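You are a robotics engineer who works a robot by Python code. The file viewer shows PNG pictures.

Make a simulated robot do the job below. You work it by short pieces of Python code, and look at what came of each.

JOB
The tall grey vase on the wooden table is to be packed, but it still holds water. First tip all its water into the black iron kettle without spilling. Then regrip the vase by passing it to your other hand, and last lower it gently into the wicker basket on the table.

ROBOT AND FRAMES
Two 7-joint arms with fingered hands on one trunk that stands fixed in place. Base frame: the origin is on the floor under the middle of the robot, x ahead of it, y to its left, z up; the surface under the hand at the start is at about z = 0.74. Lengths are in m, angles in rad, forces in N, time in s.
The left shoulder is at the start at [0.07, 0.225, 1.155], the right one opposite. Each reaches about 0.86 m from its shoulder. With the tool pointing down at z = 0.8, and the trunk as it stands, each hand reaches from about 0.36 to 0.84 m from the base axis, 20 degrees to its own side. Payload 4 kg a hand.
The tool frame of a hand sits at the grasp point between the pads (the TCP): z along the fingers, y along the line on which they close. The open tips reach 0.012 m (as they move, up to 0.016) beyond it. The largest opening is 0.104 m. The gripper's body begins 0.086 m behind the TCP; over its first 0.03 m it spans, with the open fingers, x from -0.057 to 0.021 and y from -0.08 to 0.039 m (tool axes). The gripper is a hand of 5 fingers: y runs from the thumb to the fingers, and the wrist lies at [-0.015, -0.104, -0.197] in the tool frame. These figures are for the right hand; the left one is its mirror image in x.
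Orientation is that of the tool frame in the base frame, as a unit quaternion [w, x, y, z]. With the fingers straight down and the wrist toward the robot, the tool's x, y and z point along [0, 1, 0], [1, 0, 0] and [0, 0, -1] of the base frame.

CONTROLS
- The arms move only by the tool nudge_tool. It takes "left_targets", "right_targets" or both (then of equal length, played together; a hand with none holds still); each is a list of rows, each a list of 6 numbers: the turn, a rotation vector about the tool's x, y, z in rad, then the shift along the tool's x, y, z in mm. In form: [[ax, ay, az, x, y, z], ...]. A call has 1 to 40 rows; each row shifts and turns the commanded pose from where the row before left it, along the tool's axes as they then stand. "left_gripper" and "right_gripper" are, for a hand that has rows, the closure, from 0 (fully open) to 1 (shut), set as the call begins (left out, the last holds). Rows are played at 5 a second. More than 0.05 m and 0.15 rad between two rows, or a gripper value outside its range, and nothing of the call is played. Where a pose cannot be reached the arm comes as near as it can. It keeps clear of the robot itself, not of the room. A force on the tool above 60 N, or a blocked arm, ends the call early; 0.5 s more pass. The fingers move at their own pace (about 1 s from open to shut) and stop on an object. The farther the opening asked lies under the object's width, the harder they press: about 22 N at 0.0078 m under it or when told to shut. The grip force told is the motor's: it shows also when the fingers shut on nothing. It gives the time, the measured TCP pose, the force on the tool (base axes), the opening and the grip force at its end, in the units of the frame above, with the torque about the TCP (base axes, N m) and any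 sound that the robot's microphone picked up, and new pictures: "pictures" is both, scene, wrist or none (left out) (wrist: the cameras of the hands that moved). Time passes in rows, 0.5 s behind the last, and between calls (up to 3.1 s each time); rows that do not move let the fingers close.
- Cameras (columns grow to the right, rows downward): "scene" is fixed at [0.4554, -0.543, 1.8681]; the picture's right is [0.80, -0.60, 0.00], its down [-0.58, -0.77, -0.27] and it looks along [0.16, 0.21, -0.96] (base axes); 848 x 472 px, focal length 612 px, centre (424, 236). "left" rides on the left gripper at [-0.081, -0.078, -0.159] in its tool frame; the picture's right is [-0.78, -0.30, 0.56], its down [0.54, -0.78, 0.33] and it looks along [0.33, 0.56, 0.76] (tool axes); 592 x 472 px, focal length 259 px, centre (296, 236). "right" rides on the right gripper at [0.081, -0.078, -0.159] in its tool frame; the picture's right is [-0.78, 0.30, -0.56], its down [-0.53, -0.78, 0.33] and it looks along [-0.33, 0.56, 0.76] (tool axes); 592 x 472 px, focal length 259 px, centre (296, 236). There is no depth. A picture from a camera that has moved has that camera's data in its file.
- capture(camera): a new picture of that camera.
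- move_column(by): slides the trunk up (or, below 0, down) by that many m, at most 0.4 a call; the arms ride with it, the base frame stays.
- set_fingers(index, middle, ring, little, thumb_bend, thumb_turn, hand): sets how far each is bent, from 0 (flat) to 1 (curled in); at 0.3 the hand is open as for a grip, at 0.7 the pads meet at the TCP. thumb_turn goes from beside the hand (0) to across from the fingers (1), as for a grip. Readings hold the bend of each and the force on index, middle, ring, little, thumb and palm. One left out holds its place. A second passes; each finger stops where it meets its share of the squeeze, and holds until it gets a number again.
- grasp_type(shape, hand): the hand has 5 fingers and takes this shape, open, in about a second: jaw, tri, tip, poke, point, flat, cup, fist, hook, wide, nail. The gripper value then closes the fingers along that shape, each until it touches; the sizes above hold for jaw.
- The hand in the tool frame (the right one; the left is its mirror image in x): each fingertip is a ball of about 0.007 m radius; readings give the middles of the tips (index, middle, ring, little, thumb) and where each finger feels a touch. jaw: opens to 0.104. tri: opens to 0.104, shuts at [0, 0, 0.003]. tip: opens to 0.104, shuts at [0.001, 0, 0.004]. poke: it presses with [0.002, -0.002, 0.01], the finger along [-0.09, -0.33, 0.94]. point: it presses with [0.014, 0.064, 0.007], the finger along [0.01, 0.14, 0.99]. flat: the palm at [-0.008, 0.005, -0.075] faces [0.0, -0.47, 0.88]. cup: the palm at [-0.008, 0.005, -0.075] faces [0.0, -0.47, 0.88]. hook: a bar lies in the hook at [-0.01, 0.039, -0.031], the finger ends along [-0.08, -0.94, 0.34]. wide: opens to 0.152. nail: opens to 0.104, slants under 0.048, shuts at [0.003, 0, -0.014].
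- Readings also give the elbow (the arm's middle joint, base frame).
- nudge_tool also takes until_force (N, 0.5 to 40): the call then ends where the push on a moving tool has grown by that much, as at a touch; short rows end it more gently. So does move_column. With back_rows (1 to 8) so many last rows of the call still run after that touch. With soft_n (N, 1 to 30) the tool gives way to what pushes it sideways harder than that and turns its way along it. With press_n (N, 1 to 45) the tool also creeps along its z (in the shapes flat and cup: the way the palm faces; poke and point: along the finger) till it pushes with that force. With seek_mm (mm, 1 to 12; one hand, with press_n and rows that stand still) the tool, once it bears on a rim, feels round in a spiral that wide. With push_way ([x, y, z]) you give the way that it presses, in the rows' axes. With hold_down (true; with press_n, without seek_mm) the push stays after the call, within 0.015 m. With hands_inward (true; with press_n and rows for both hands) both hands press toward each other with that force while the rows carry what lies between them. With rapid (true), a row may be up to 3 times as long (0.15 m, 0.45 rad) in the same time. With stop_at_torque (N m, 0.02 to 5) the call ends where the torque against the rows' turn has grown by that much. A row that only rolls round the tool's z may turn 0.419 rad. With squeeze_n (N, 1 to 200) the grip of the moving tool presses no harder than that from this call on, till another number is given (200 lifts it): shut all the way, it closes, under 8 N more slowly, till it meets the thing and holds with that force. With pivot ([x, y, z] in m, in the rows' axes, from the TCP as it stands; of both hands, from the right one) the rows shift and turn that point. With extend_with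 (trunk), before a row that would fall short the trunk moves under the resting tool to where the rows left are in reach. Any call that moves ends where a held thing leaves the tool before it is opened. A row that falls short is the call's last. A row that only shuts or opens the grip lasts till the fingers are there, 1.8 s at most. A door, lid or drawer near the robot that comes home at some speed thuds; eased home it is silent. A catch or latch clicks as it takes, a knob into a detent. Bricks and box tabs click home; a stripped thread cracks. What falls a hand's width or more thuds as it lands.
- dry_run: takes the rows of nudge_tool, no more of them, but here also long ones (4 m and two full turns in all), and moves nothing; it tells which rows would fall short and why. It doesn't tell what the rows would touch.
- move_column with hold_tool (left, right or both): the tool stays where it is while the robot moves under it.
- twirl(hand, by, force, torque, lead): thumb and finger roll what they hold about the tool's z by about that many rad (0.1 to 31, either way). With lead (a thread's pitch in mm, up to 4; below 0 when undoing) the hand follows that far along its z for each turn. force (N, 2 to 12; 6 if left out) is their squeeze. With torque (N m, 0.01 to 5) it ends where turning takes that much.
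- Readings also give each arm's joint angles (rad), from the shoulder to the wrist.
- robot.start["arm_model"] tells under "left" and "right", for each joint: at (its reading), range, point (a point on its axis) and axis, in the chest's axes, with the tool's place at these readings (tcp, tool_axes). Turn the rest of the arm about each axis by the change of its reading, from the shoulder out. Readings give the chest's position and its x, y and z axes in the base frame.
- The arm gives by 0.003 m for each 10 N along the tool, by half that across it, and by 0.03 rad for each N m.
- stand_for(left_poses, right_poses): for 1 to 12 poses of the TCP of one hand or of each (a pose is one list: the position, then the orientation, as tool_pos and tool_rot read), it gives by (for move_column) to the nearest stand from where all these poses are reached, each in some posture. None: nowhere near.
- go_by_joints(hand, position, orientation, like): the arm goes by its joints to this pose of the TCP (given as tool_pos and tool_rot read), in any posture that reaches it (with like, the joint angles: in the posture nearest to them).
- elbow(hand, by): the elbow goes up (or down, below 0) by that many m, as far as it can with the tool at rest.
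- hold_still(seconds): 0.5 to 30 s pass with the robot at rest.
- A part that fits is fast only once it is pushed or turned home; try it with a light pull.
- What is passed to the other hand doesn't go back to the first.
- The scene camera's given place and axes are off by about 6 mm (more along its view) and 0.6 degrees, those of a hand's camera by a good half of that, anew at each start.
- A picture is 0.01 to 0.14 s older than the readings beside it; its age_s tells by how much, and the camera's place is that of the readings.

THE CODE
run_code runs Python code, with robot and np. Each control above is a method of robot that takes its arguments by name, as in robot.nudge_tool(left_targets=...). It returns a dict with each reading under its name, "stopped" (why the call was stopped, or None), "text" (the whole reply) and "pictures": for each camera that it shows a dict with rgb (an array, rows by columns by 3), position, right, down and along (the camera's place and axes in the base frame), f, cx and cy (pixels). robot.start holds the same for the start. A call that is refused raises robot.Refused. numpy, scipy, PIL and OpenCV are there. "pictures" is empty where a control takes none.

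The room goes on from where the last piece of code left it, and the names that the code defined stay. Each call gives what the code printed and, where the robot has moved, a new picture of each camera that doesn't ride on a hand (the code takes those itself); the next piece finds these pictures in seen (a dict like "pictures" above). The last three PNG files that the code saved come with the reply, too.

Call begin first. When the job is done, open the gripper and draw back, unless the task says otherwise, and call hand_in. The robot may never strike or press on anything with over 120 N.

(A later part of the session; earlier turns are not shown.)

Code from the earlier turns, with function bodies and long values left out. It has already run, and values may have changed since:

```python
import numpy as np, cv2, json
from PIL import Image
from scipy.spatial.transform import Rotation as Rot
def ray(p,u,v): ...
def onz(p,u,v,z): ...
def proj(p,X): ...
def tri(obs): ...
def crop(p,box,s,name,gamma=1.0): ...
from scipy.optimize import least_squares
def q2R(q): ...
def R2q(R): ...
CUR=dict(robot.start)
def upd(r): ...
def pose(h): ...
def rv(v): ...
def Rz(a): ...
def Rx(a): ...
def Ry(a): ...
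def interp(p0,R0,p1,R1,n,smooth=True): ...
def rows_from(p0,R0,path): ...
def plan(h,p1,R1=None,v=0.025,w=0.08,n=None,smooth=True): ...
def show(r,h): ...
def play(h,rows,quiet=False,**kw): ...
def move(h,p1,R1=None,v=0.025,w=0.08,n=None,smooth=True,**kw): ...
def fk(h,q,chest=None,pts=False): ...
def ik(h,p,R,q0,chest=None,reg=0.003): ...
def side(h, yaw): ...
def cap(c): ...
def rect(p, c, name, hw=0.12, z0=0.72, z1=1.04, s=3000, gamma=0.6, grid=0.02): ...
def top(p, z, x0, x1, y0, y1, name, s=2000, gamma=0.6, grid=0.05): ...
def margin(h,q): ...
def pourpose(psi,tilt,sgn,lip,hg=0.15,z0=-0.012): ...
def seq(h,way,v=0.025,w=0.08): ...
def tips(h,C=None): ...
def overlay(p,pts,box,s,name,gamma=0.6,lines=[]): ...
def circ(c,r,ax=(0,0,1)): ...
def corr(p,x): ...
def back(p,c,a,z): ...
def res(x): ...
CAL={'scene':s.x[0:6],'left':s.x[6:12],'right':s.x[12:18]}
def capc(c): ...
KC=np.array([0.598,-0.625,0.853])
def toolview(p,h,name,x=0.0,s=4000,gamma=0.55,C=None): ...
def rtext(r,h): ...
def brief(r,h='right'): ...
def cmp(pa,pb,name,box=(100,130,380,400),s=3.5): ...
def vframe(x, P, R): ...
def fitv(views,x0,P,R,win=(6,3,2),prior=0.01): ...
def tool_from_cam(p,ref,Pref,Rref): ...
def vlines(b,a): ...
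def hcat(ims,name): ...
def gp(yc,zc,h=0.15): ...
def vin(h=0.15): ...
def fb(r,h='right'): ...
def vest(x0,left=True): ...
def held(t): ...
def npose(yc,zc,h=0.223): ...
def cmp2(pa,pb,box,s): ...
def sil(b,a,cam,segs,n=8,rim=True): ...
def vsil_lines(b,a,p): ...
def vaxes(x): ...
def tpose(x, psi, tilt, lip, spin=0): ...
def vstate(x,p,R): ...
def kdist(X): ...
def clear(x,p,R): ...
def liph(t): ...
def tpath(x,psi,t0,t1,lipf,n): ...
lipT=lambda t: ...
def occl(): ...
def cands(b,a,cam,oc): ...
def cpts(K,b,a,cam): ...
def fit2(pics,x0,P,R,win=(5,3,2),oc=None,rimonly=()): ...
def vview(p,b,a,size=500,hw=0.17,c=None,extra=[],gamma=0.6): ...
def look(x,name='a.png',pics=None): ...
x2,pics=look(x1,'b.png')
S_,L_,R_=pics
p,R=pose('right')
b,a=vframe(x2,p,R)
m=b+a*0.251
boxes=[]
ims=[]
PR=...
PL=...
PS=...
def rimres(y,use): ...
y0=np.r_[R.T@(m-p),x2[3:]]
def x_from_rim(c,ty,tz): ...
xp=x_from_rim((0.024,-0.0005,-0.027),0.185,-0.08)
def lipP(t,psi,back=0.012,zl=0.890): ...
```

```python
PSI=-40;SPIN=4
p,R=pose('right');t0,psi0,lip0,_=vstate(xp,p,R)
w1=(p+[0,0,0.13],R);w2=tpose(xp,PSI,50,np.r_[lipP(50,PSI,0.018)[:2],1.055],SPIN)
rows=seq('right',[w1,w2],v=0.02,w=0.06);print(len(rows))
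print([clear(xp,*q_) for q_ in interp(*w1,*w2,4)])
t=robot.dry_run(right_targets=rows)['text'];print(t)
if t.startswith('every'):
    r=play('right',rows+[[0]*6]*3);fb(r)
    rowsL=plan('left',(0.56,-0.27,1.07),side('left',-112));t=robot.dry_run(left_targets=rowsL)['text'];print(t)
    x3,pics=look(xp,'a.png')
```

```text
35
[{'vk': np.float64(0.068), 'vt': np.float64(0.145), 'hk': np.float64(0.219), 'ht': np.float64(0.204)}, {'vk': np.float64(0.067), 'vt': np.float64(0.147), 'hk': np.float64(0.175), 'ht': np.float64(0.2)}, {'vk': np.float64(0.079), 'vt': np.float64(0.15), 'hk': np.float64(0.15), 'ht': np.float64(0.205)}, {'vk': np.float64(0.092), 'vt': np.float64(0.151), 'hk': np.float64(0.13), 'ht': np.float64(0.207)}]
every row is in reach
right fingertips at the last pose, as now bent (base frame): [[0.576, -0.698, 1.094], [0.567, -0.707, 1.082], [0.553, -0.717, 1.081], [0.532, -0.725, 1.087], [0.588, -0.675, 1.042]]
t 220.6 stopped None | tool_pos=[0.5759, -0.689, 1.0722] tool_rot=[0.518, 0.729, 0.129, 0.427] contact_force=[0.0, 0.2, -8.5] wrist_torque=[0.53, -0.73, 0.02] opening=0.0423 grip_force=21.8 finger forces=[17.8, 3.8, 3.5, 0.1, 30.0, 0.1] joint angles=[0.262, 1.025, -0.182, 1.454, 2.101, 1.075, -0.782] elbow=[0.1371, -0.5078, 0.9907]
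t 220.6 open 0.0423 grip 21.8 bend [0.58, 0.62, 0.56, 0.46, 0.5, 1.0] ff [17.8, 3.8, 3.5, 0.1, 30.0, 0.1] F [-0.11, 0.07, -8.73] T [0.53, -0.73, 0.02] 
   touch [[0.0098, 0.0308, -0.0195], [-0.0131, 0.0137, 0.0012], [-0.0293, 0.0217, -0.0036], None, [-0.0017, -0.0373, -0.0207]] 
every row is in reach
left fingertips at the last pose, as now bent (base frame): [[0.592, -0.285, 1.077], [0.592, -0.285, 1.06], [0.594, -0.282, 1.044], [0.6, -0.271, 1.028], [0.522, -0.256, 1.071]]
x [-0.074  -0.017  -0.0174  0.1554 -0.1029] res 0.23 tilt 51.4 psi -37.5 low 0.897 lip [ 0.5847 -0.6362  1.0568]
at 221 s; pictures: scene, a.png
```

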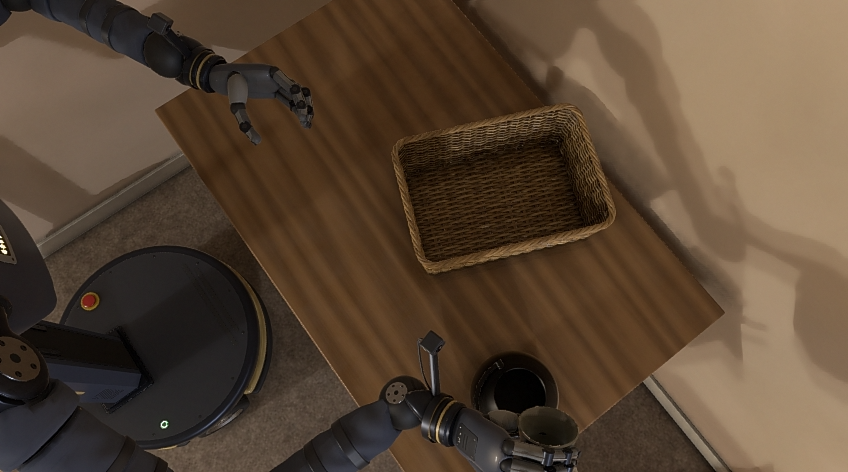

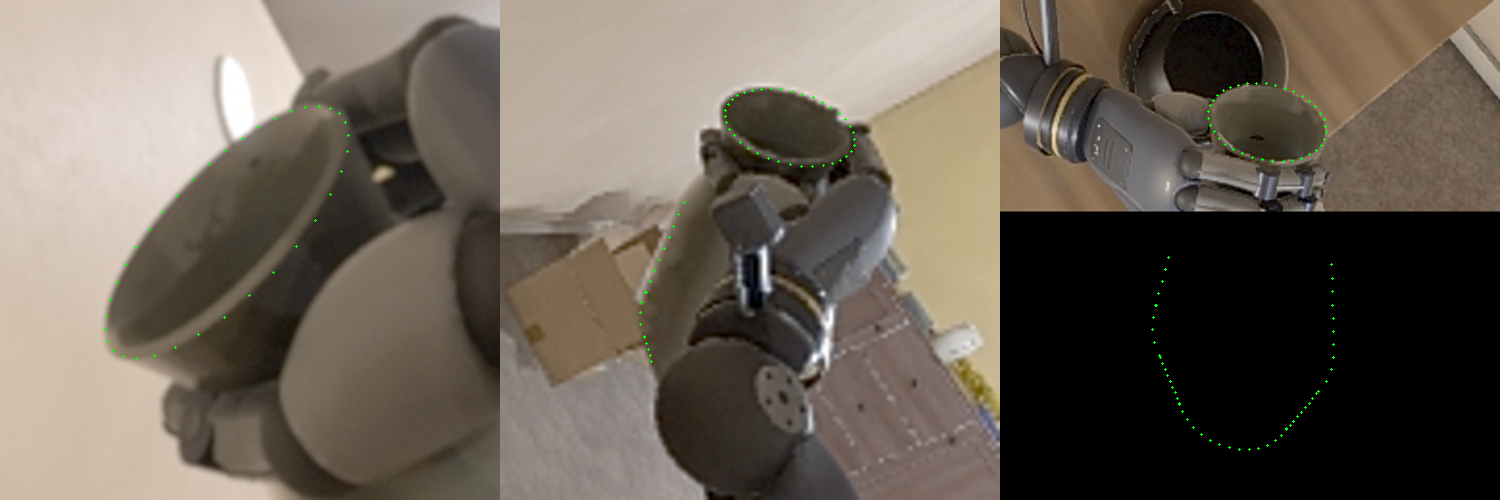

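```python
rowsL=plan('left',(0.60,-0.26,1.07),side('left',-110));t=robot.dry_run(left_targets=rowsL)['text'];print(t[:60])
if t.startswith('every'): play('left',rowsL)
xp=x_from_rim((0.0245,-0.001,-0.027),0.18,-0.09)
ZL=0.893;BACK=0.017
def ppath(x,t0,t1,n,smooth=True):
    s=np.arange(1,n+1)/n
    if smooth: s=0.5-0.5*np.cos(np.pi*s)
    return [tpose(x,PSI,t,lipP(t,PSI,BACK,ZL),SPIN) for t in t0+(t1-t0)*s]
r=move('right',*tpose(xp,PSI,55,lipP(55,PSI,BACK,ZL),SPIN),v=0.012,w=0.03,quiet=True)
r=play('right',rows_from(*pose('right'),ppath(xp,55,70,14))+[[0]*6]*4,quiet=True);fb(r)
def look2(x,name='a.png',fit=True):
    p,R=pose('right');S_,L_,R_=capc('scene'),capc('left'),capc('right')
    if fit: x,e=fit2([S_,L_,R_],x,p,R,rimonly=(2,),win=(4,2))
    else: e=0
    b,a=vframe(x,p,R);t,psi,lip,low=vstate(x,p,R);print('x',x,'res',round(e,2),'tilt %.1f psi %.1f low %.3f'%(t,psi,low),'lip',lip,'lip-K',lip-KC,clear(x,p,R))
    ex=[circ(KC,0.0425),circ(b+a*0.251,0.0372,a),np.array([lip,np.r_[lip[:2],KC[2]]])]
    ims=[]
    for P_,hw in((R_,0.09),(L_,0.12),(S_,0.12)):
        c=(lip+KC)/2;uv=proj(P_,c);w=min(int(P_['f']*hw/((c-P_['position'])@P_['along'])),170);box=(int(uv[0]-w),int(uv[1]-w),int(uv[0]+w),int(uv[1]+w))
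        ims.append((overlay(P_,[],box,520/(2*w),None,0.55),overlay(P_,[],box,520/(2*w),None,0.55,lines=ex)))
    im=Image.new('RGB',(1560,1040))
    for i,(u,v) in enumerate(ims): im.paste(u,(520*i,0));im.paste(v,(520*i,520))
    im.save(name);return x,(S_,L_,R_)
x4,pics=look2(xp)
_=crop(pics[1],(0,0,592,472),2,'b.png',0.7)
```

```text
every row is in reach
left fingertips at the last pose, as n
t 224.0 stopped None | tool_pos=[0.5988, -0.2571, 1.0706] tool_rot=[-0.405, -0.576, -0.407, 0.582] contact_force=[0.0, -0.5, 0.2] wrist_torque=[-0.05, -0.05, -0.01] opening=0.0598 grip_force=0.0 finger forces=[0.0, 0.0, 0.0, 0.1, 0.0, 0.0] joint angles=[1.421, 0.047, -1.649, 1.082, 0.471, 0.267, 2.566] elbow=[0.3959, 0.2203, 1.1039]
t 229.9 open 0.0422 grip 22.2 bend [0.58, 0.62, 0.57, 0.46, 0.5, 1.0] ff [17.9, 3.1, 4.3, 0.0, 32.3, 0.0] F [0.24, 0.17, -8.75] T [0.62, -0.85, 0.0] 
   touch [[0.0098, 0.0309, -0.02], [-0.0132, 0.013, 0.0004], [-0.0289, 0.0218, -0.003], None, [-0.0014, -0.0383, -0.0216]] 
x [-0.0763 -0.0172 -0.0175  0.1832 -0.111 ] res 0.15 tilt 70.1 psi -38.8 low 0.844 lip [ 0.5842 -0.6381  0.9336] lip-K [-0.0138 -0.0131  0.0806] {'vk': np.float64(0.045), 'vt': np.float64(0.104), 'hk': np.float64(0.043), 'ht': np.float64(0.091)}
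at 230 s; pictures: scene, a.png, b.png
```

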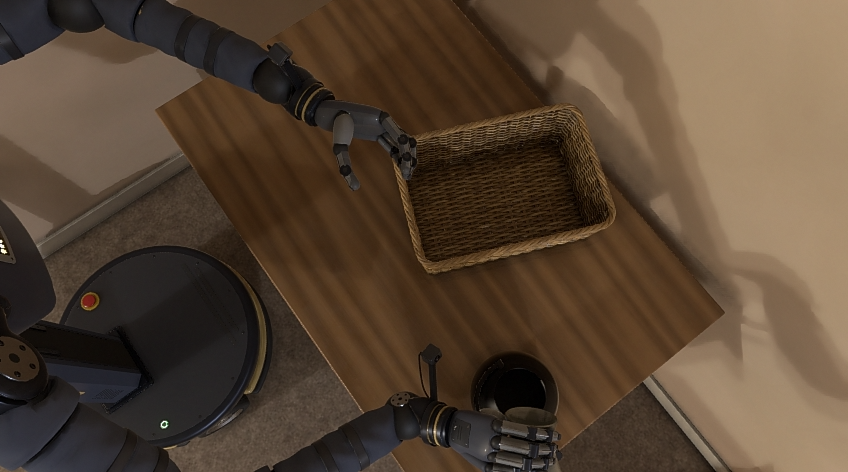

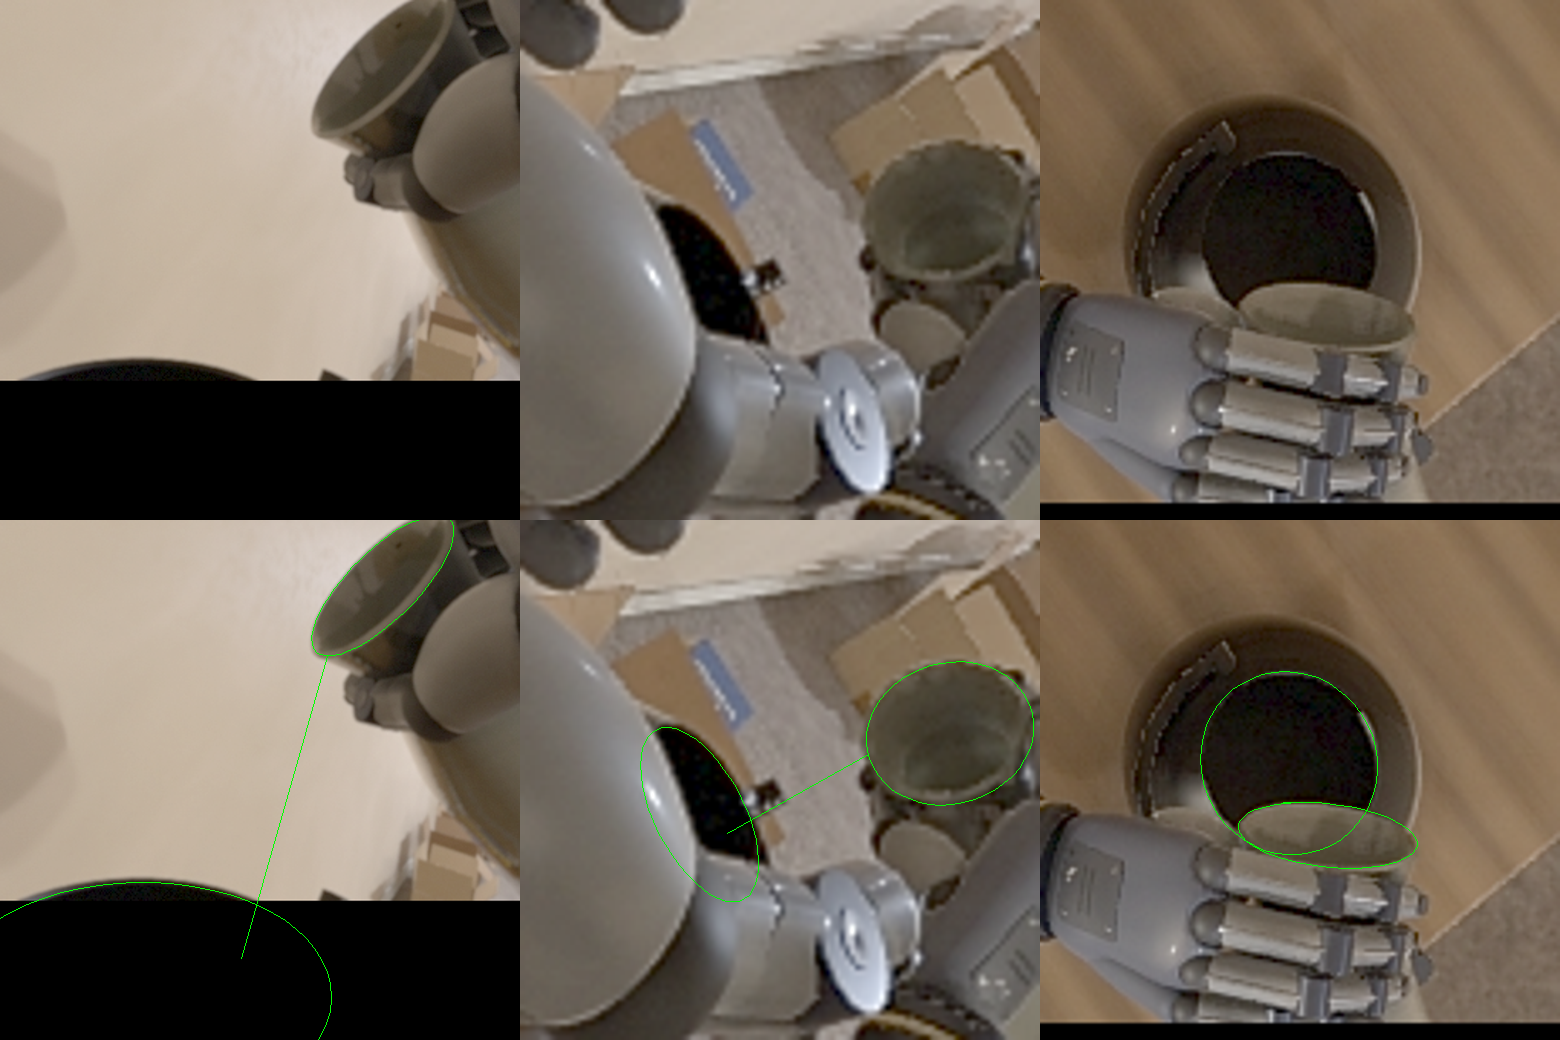

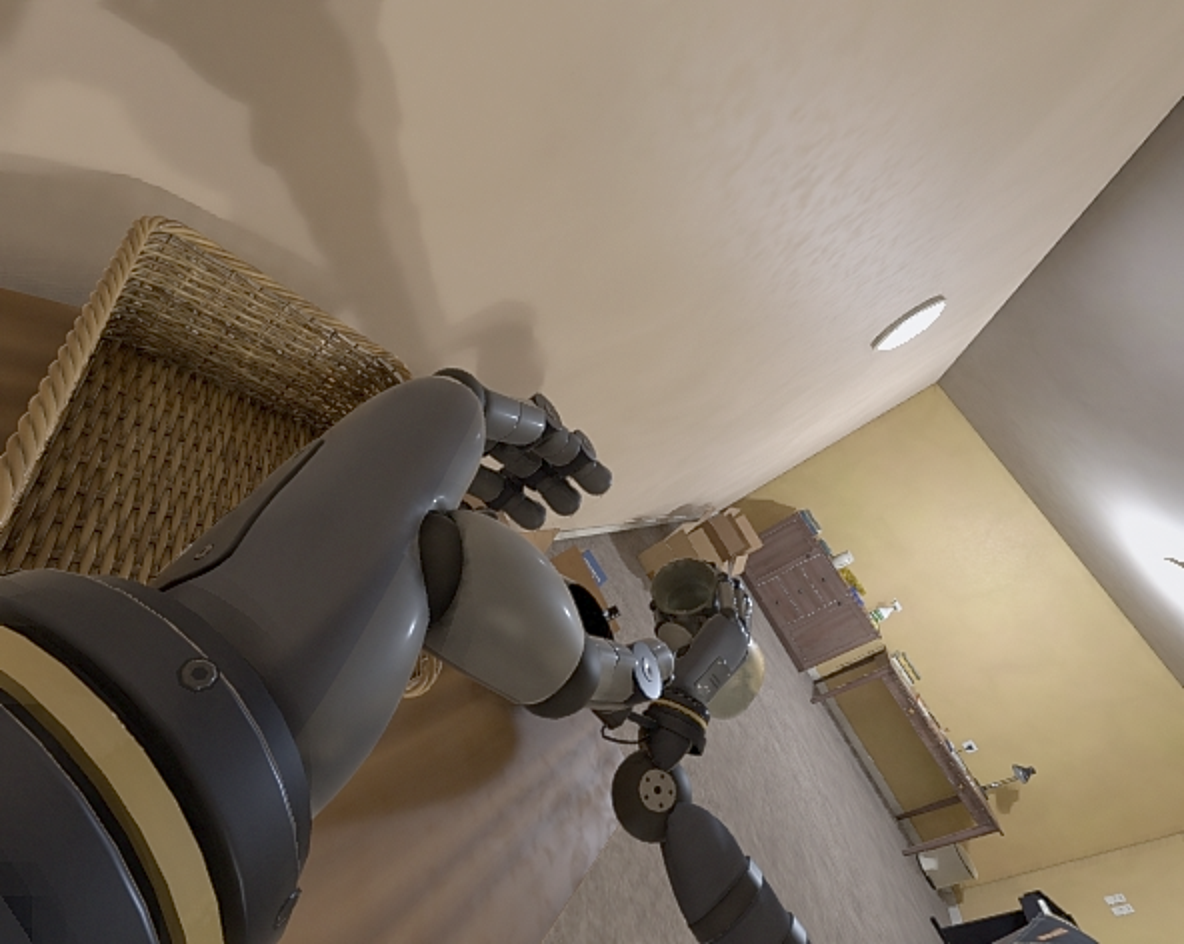

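```python
pl,Rl=pose('left');wr=np.array([0.015,-0.104,-0.197]);Rl2=Rl@Ry(22)
r=move('left',pl+Rl@wr-Rl2@wr,Rl2,left_gripper=0.3,quiet=True);print(r['stopped'],r['left_tool_pos'])
xp=(xp+x4)/2
r=play('right',rows_from(*pose('right'),ppath(xp,70,82,16))+[[0]*6]*5,quiet=True);fb(r)
x5,pics=look2(xp)
```

```text
None [0.6017, -0.2479, 0.9949]
t 236.2 open 0.042 grip 21.8 bend [0.58, 0.62, 0.57, 0.46, 0.5, 1.0] ff [19.1, 2.8, 3.7, 0.1, 32.7, 0.1] F [0.13, -0.09, -8.57] T [0.66, -0.87, 0.02] 
   touch [[0.0107, 0.0304, -0.0212], [-0.0138, 0.0128, 0.0013], [-0.0292, 0.0202, -0.0029], None, [-0.0018, -0.0385, -0.0208]] 
x [-0.0757 -0.0196 -0.0164  0.1923 -0.1137] res 0.18 tilt 81.0 psi -39.3 low 0.848 lip [ 0.5868 -0.6392  0.9028] lip-K [-0.0112 -0.0142  0.0498] {'vk': np.float64(0.033), 'vt': np.float64(0.108), 'hk': np.float64(0.025), 'ht': np.float64(0.067)}
at 237 s; pictures: scene, a.png
```

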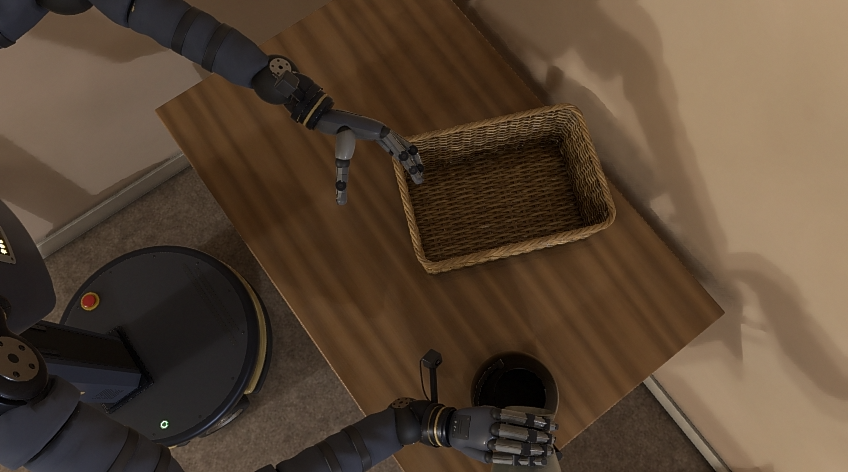

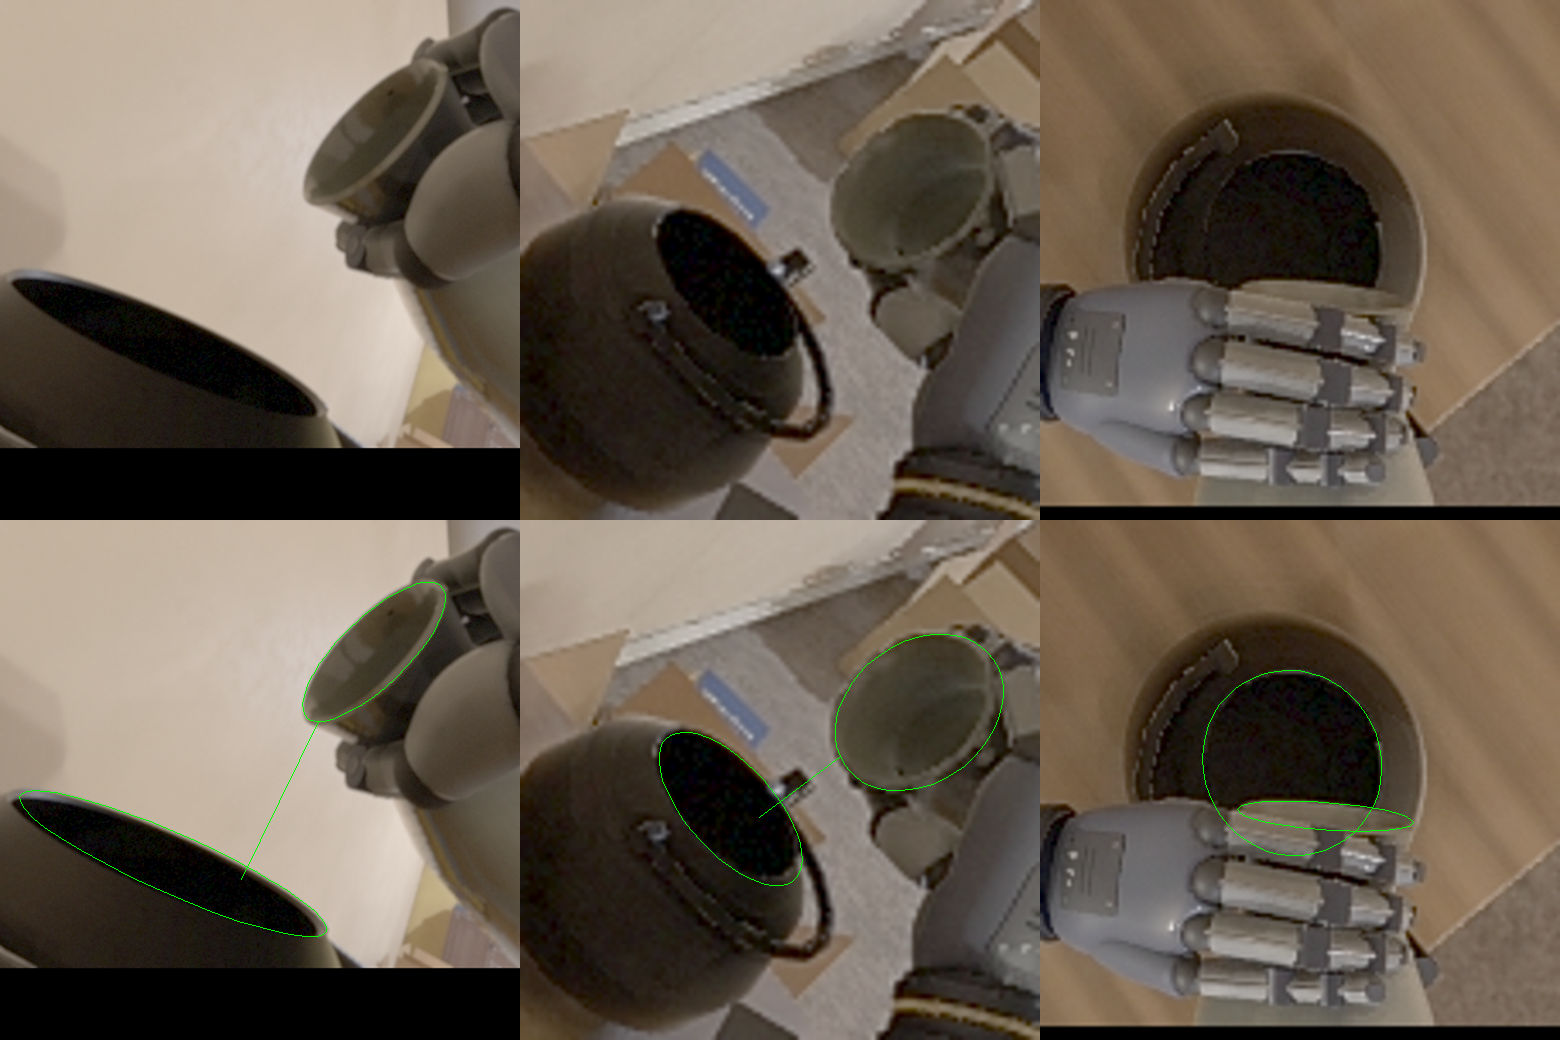

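```python
xp=(xp+x5)/2;BACK=0.014;ZL=0.890
TT=[82.0];strip=[]
def step(t1,n=6,hold=3):
    rows=rows_from(*pose('right'),ppath(xp,TT[0],t1,n))+[[0]*6]*hold
    r=play('right',rows,quiet=True,pictures='wrist');TT[0]=t1
    P_=corr(r['pictures']['right'],CAL['right']);t,psi,lip,low=vstate(xp,*pose('right'))
    print('t',r['t'],'tilt %.1f'%t,'lip-K',lip-KC,'F',r.get('right_mean force'),'T',r['right_wrist_torque'],r['right_finger forces'],r['stopped'] or '',[(k,r[k]) for k in r if 'sound' in k or 'hear' in k])
    uv=proj(P_,(lip+KC)/2);box=(int(uv[0]-110),int(uv[1]-110),int(uv[0]+110),int(uv[1]+110));strip.append(crop(P_,box,2.2,'tmp.jpg',0.6));return r
for t1 in [84.5,87]: r=step(t1,hold=5)
hcat(strip,'b.png');print(r['text'][-400:])
x6,pics=look2(xp,fit=False)
```

```text
t 238.9 tilt 84.4 lip-K [-0.0082 -0.01    0.0443] F [0.04, -0.01, -8.68] T [0.68, -0.85, -0.02] [19.0, 2.6, 3.7, 0.0, 32.7, 0.0]  []
t 241.7 tilt 87.3 lip-K [-0.0096 -0.0114  0.0392] F [0.14, 0.1, -8.66] T [0.68, -0.86, -0.02] [18.3, 2.7, 4.0, 0.1, 32.8, 0.0]  []
], [-0.029, 0.0212, -0.0027], -, [-0.0022, -0.0375, -0.0206]]
right_joint angles: [0.293, 0.937, -0.483, 1.075, 1.593, 1.068, -0.757]
right_elbow: [0.1481, -0.4814, 0.9696]
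right joints allow a turn about the tool's z of: [5.061, -1.571]
trunk travel left (down, up): [-0.65, 0.29]
chest position: [0.0021, -0.002, 1.1576]
chest axes: [[1.0, 0.0, -0.0011], [0.0, 1.0, 0.0017], [0.0011, -0.0017, 1.0]]
x [-0.0755 -0.0188 -0.0171  0.1869 -0.1071] res 0 tilt 87.3 psi -40.2 low 0.858 lip [ 0.5884 -0.6364  0.8922] lip-K [-0.0096 -0.0114  0.0392] {'vk': np.float64(0.031), 'vt': np.float64(0.118), 'hk': np.float64(0.019), 'ht': np.float64(0.061)}
at 242 s; pictures: scene, b.png, a.png
```

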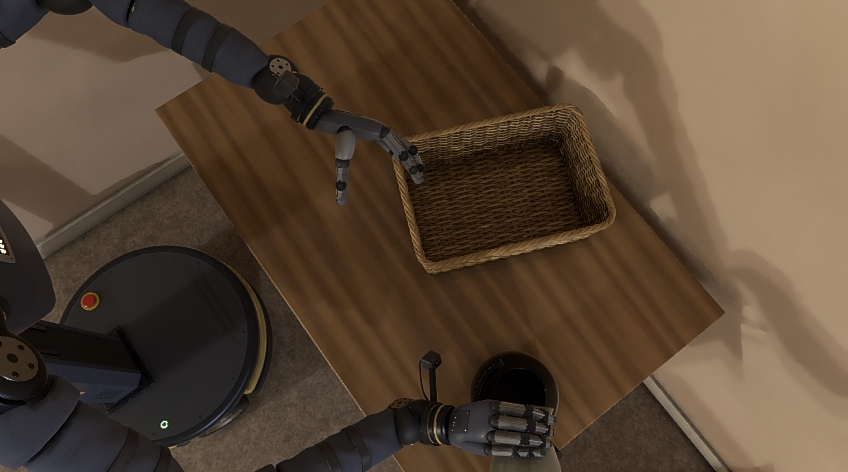

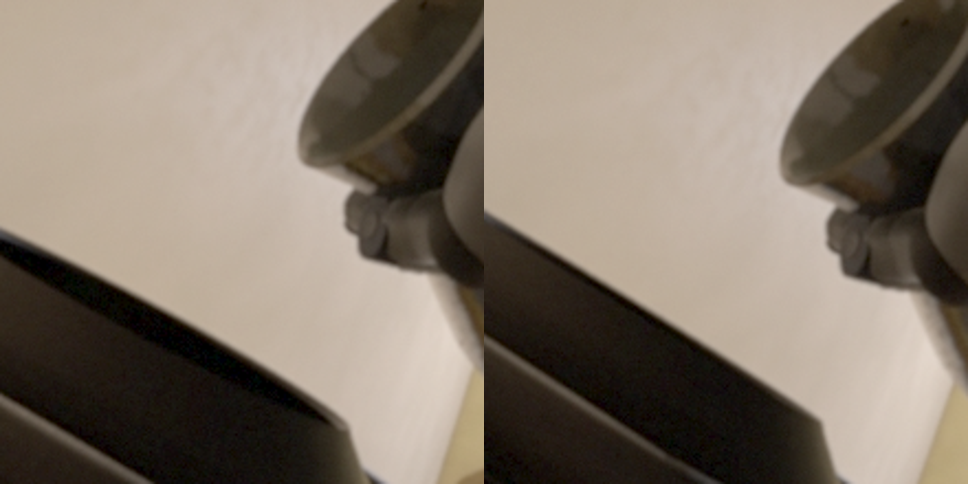

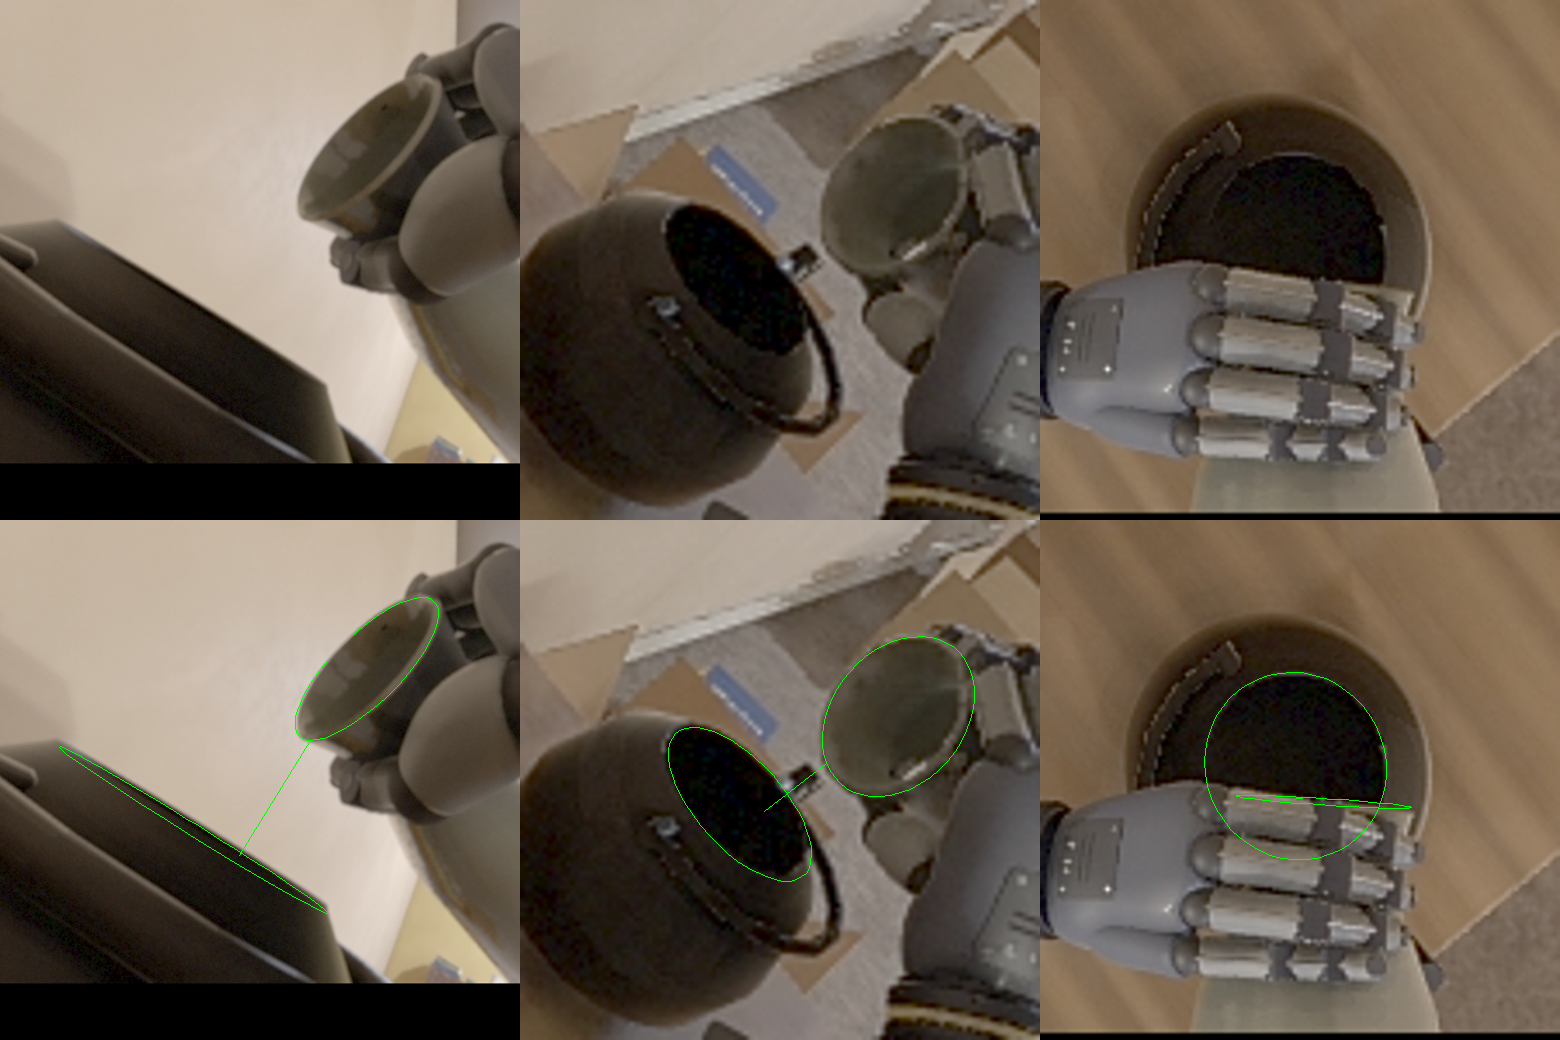

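```python
strip=[]
for t1 in [89,91,93]:
    r=step(t1,hold=3)
    if r['right_mean force'][2]>-8.3: break
hcat(strip,'b.png')
x6,pics=look2(xp,fit=False)
```

```text
t 243.6 tilt 89.0 lip-K [-0.0081 -0.0105  0.0399] F [-0.3, 0.04, -8.64] T [0.67, -0.85, 0.0] [18.4, 2.9, 3.8, 0.1, 32.7, 0.0]  []
t 246.0 tilt 90.8 lip-K [-0.0092 -0.01    0.0372] F [-0.09, 0.19, -9.39] T [0.65, -0.87, 0.0] [18.2, 2.9, 3.6, 0.0, 32.7, 0.0]  []
t 248.3 tilt 93.2 lip-K [-0.0103 -0.0114  0.0353] F [-0.18, -0.14, -8.5] T [0.66, -0.82, 0.02] [17.9, 3.0, 3.7, 0.0, 32.3, 0.0]  []
x [-0.0755 -0.0188 -0.0171  0.1869 -0.1071] res 0 tilt 93.2 psi -39.6 low 0.873 lip [ 0.5877 -0.6364  0.8883] lip-K [-0.0103 -0.0114  0.0353] {'vk': np.float64(0.034), 'vt': np.float64(0.133), 'hk': np.float64(0.019), 'ht': np.float64(0.06)}
at 251 s; pictures: scene, b.png, a.png
```

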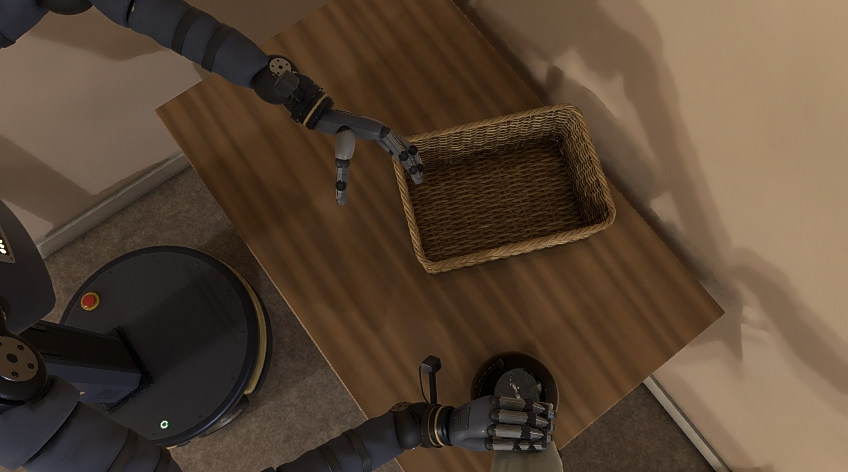

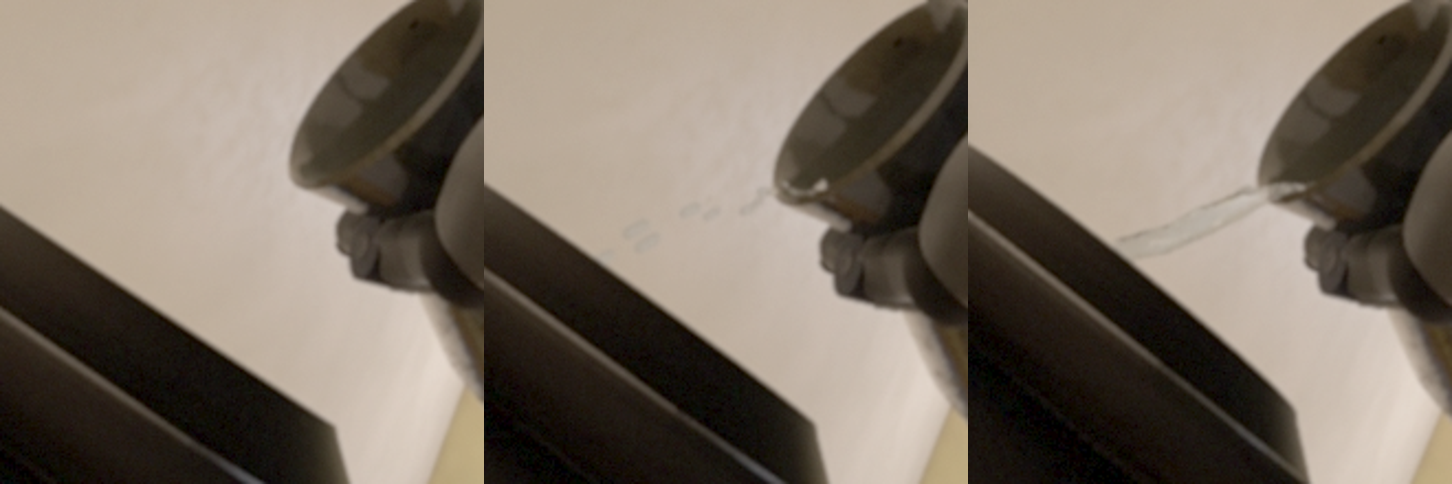

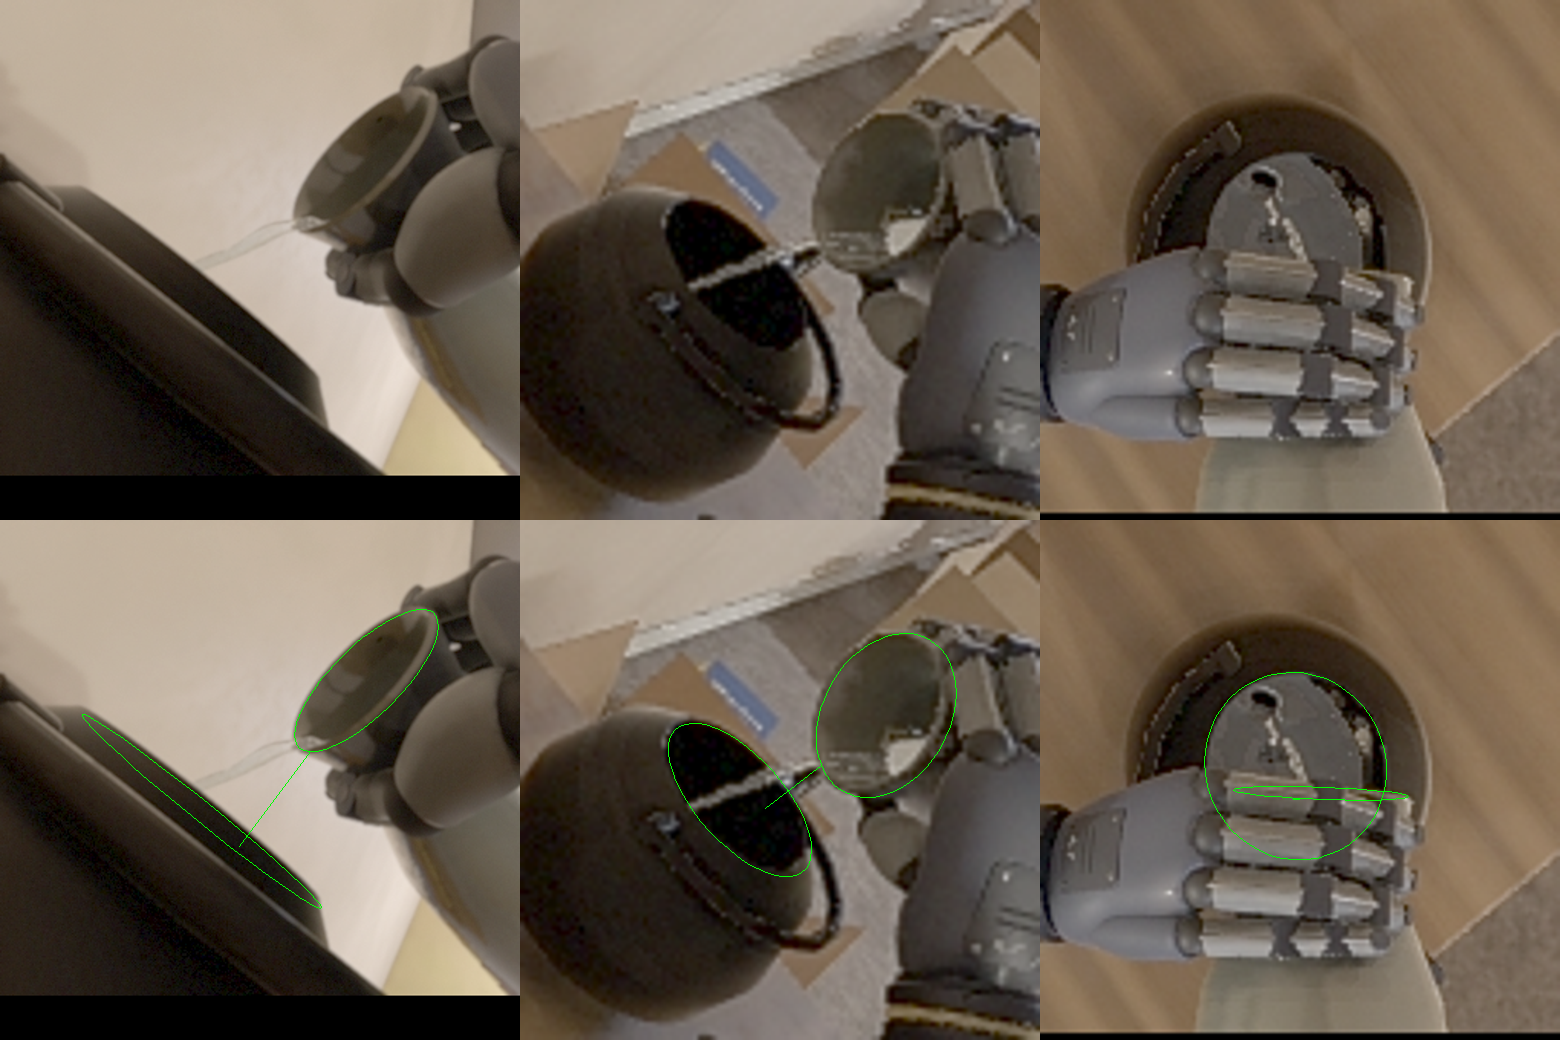

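```python
strip=[];BACK=0.018
for t1 in [95,97,99]:
    r=step(t1,n=7,hold=4)
hcat(strip,'b.png')
x6,pics=look2(xp,fit=False)
```

```text
t 256.5 tilt 95.0 lip-K [-0.0111 -0.0152  0.0387] F [0.02, -0.3, -7.85] T [0.56, -0.75, 0.0] [17.5, 3.0, 3.2, 0.0, 31.3, 0.0]  []
t 259.4 tilt 97.3 lip-K [-0.0128 -0.0137  0.0373] F [-0.05, 0.18, -7.55] T [0.56, -0.69, -0.04] [17.3, 2.8, 4.0, 0.0, 31.2, 0.1]  []
t 262.2 tilt 98.7 lip-K [-0.0104 -0.0121  0.0368] F [-0.34, 0.45, -7.15] T [0.49, -0.67, 0.01] [17.3, 2.9, 3.8, 0.1, 30.8, 0.0]  []
x [-0.0755 -0.0188 -0.0171  0.1869 -0.1071] res 0 tilt 98.7 psi -40.0 low 0.890 lip [ 0.5876 -0.6371  0.8898] lip-K [-0.0104 -0.0121  0.0368] {'vk': np.float64(0.036), 'vt': np.float64(0.15), 'hk': np.float64(0.022), 'ht': np.float64(0.066)}
at 265 s; pictures: scene, b.png, a.png
```

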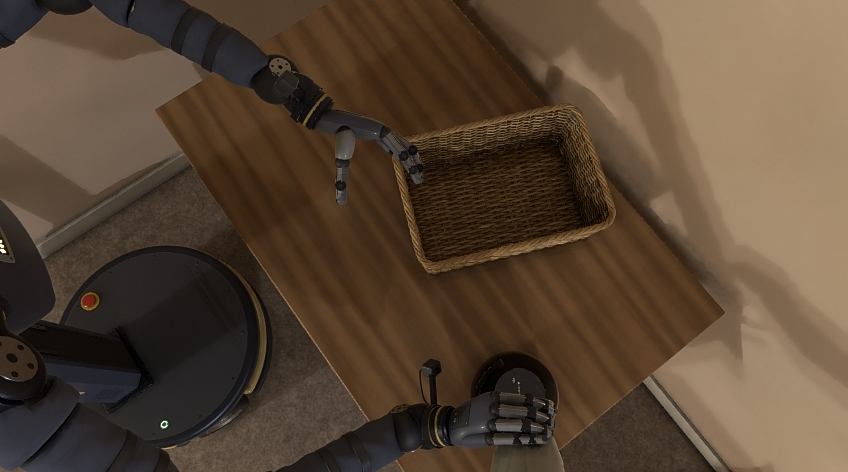

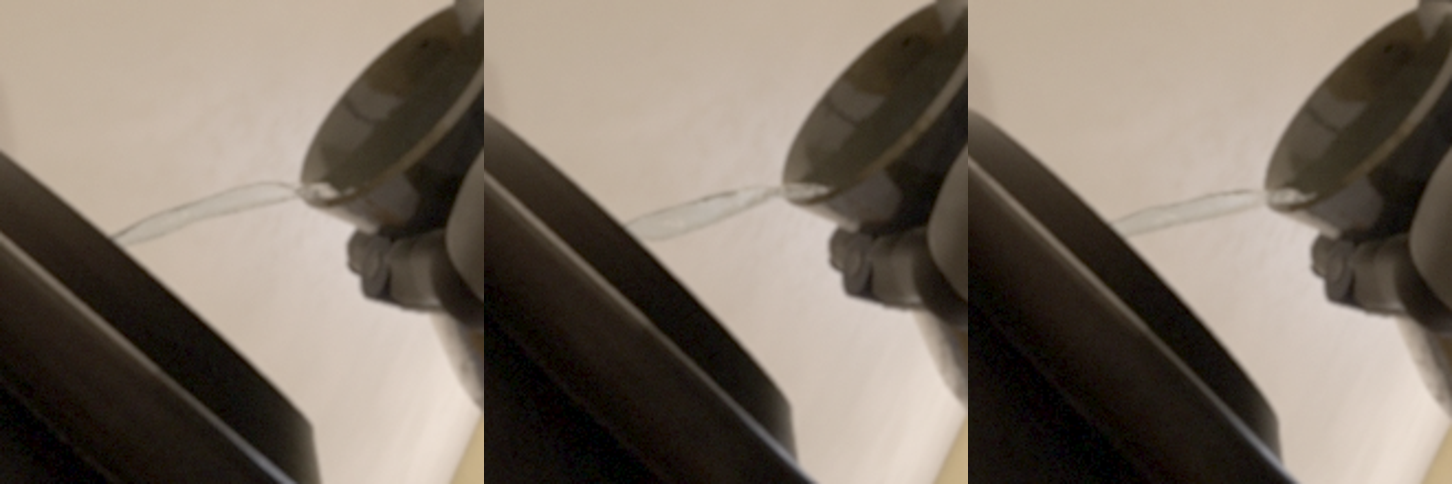

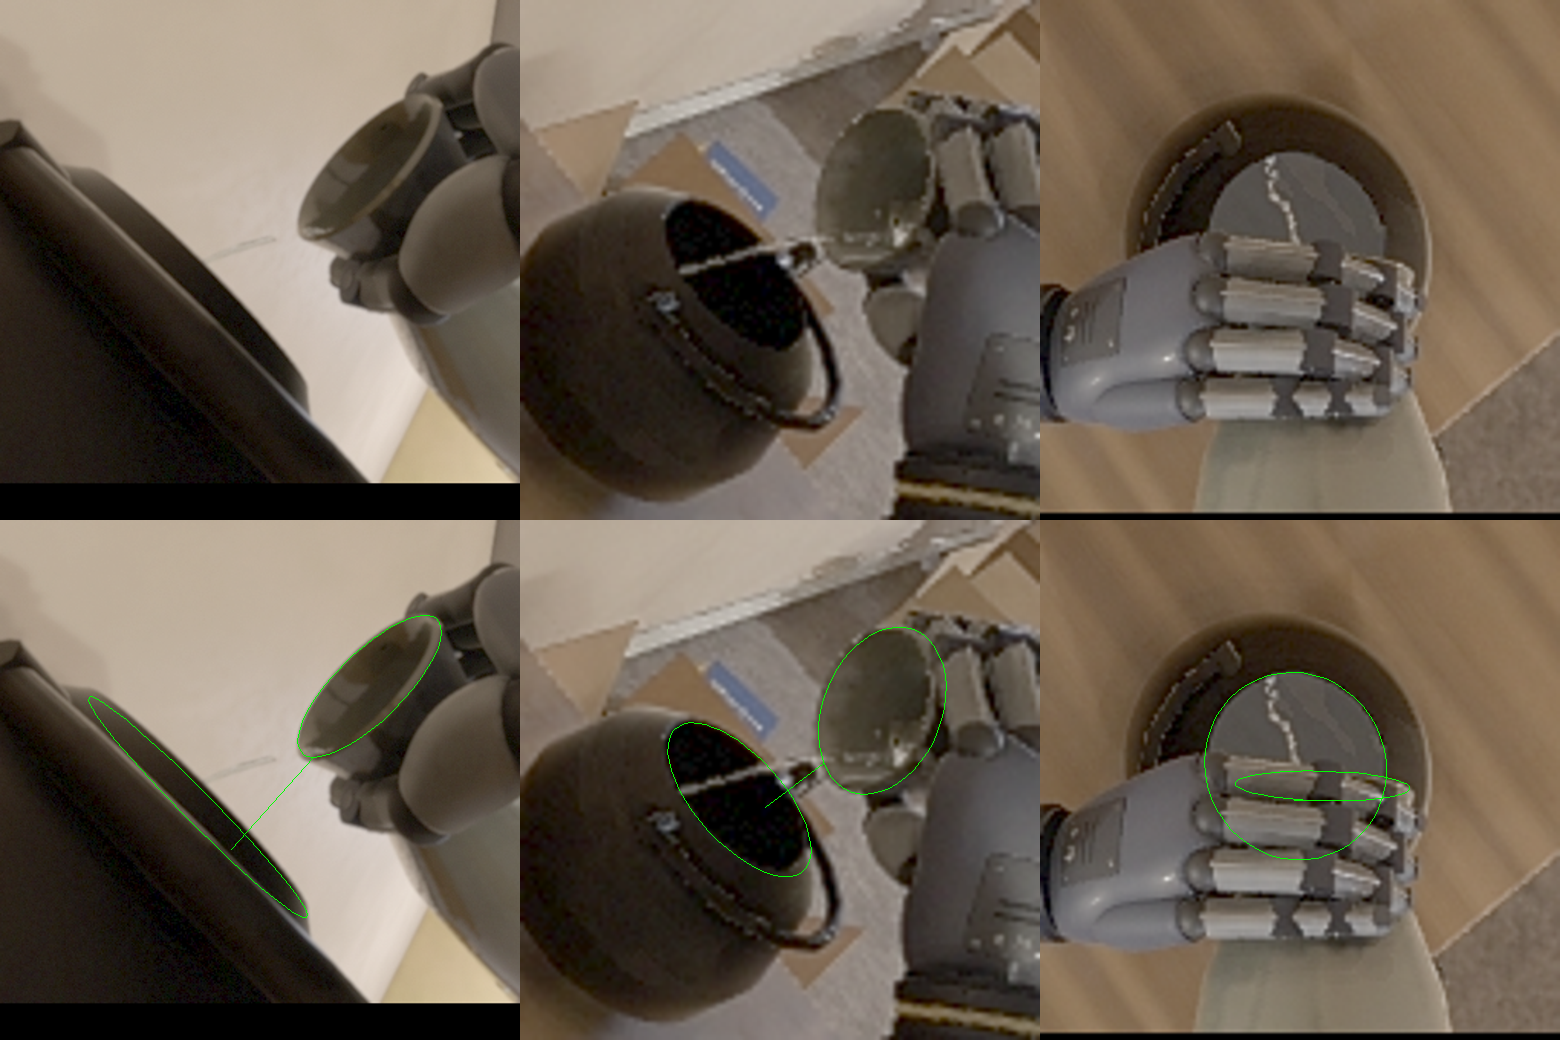

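```python
strip=[];BACK=0.019
for t1 in [102,105,108.5,112]:
    r=step(t1,n=8,hold=4)
hcat([s_.resize((390,390)) for s_ in strip],'b.png')
x6,pics=look2(xp,fit=False)
```

```text
t 270.6 tilt 101.9 lip-K [-0.0118 -0.0149  0.0376] F [-0.35, 0.0, -6.77] T [0.4, -0.59, -0.01] [17.8, 3.4, 3.4, 0.0, 30.6, 0.0]  []
t 273.6 tilt 105.5 lip-K [-0.0131 -0.0152  0.036 ] F [0.29, -0.05, -6.35] T [0.43, -0.56, 0.04] [17.6, 3.4, 3.5, 0.0, 30.1, 0.0]  []
t 276.6 tilt 108.4 lip-K [-0.0113 -0.0128  0.0373] F [-0.32, 0.13, -5.92] T [0.39, -0.54, 0.01] [17.4, 3.9, 3.3, 0.2, 30.2, 0.0]  []
t 279.7 tilt 112.2 lip-K [-0.011  -0.0159  0.0371] F [0.17, 0.22, -6.08] T [0.37, -0.51, -0.02] [17.5, 4.4, 3.2, 0.1, 30.3, 0.0]  []
x [-0.0755 -0.0188 -0.0171  0.1869 -0.1071] res 0 tilt 112.2 psi -40.0 low 0.890 lip [ 0.587  -0.6409  0.8901] lip-K [-0.011  -0.0159  0.0371] {'vk': np.float64(0.036), 'vt': np.float64(0.15), 'hk': np.float64(0.028), 'ht': np.float64(0.061)}
at 282 s; pictures: scene, b.png, a.png
```

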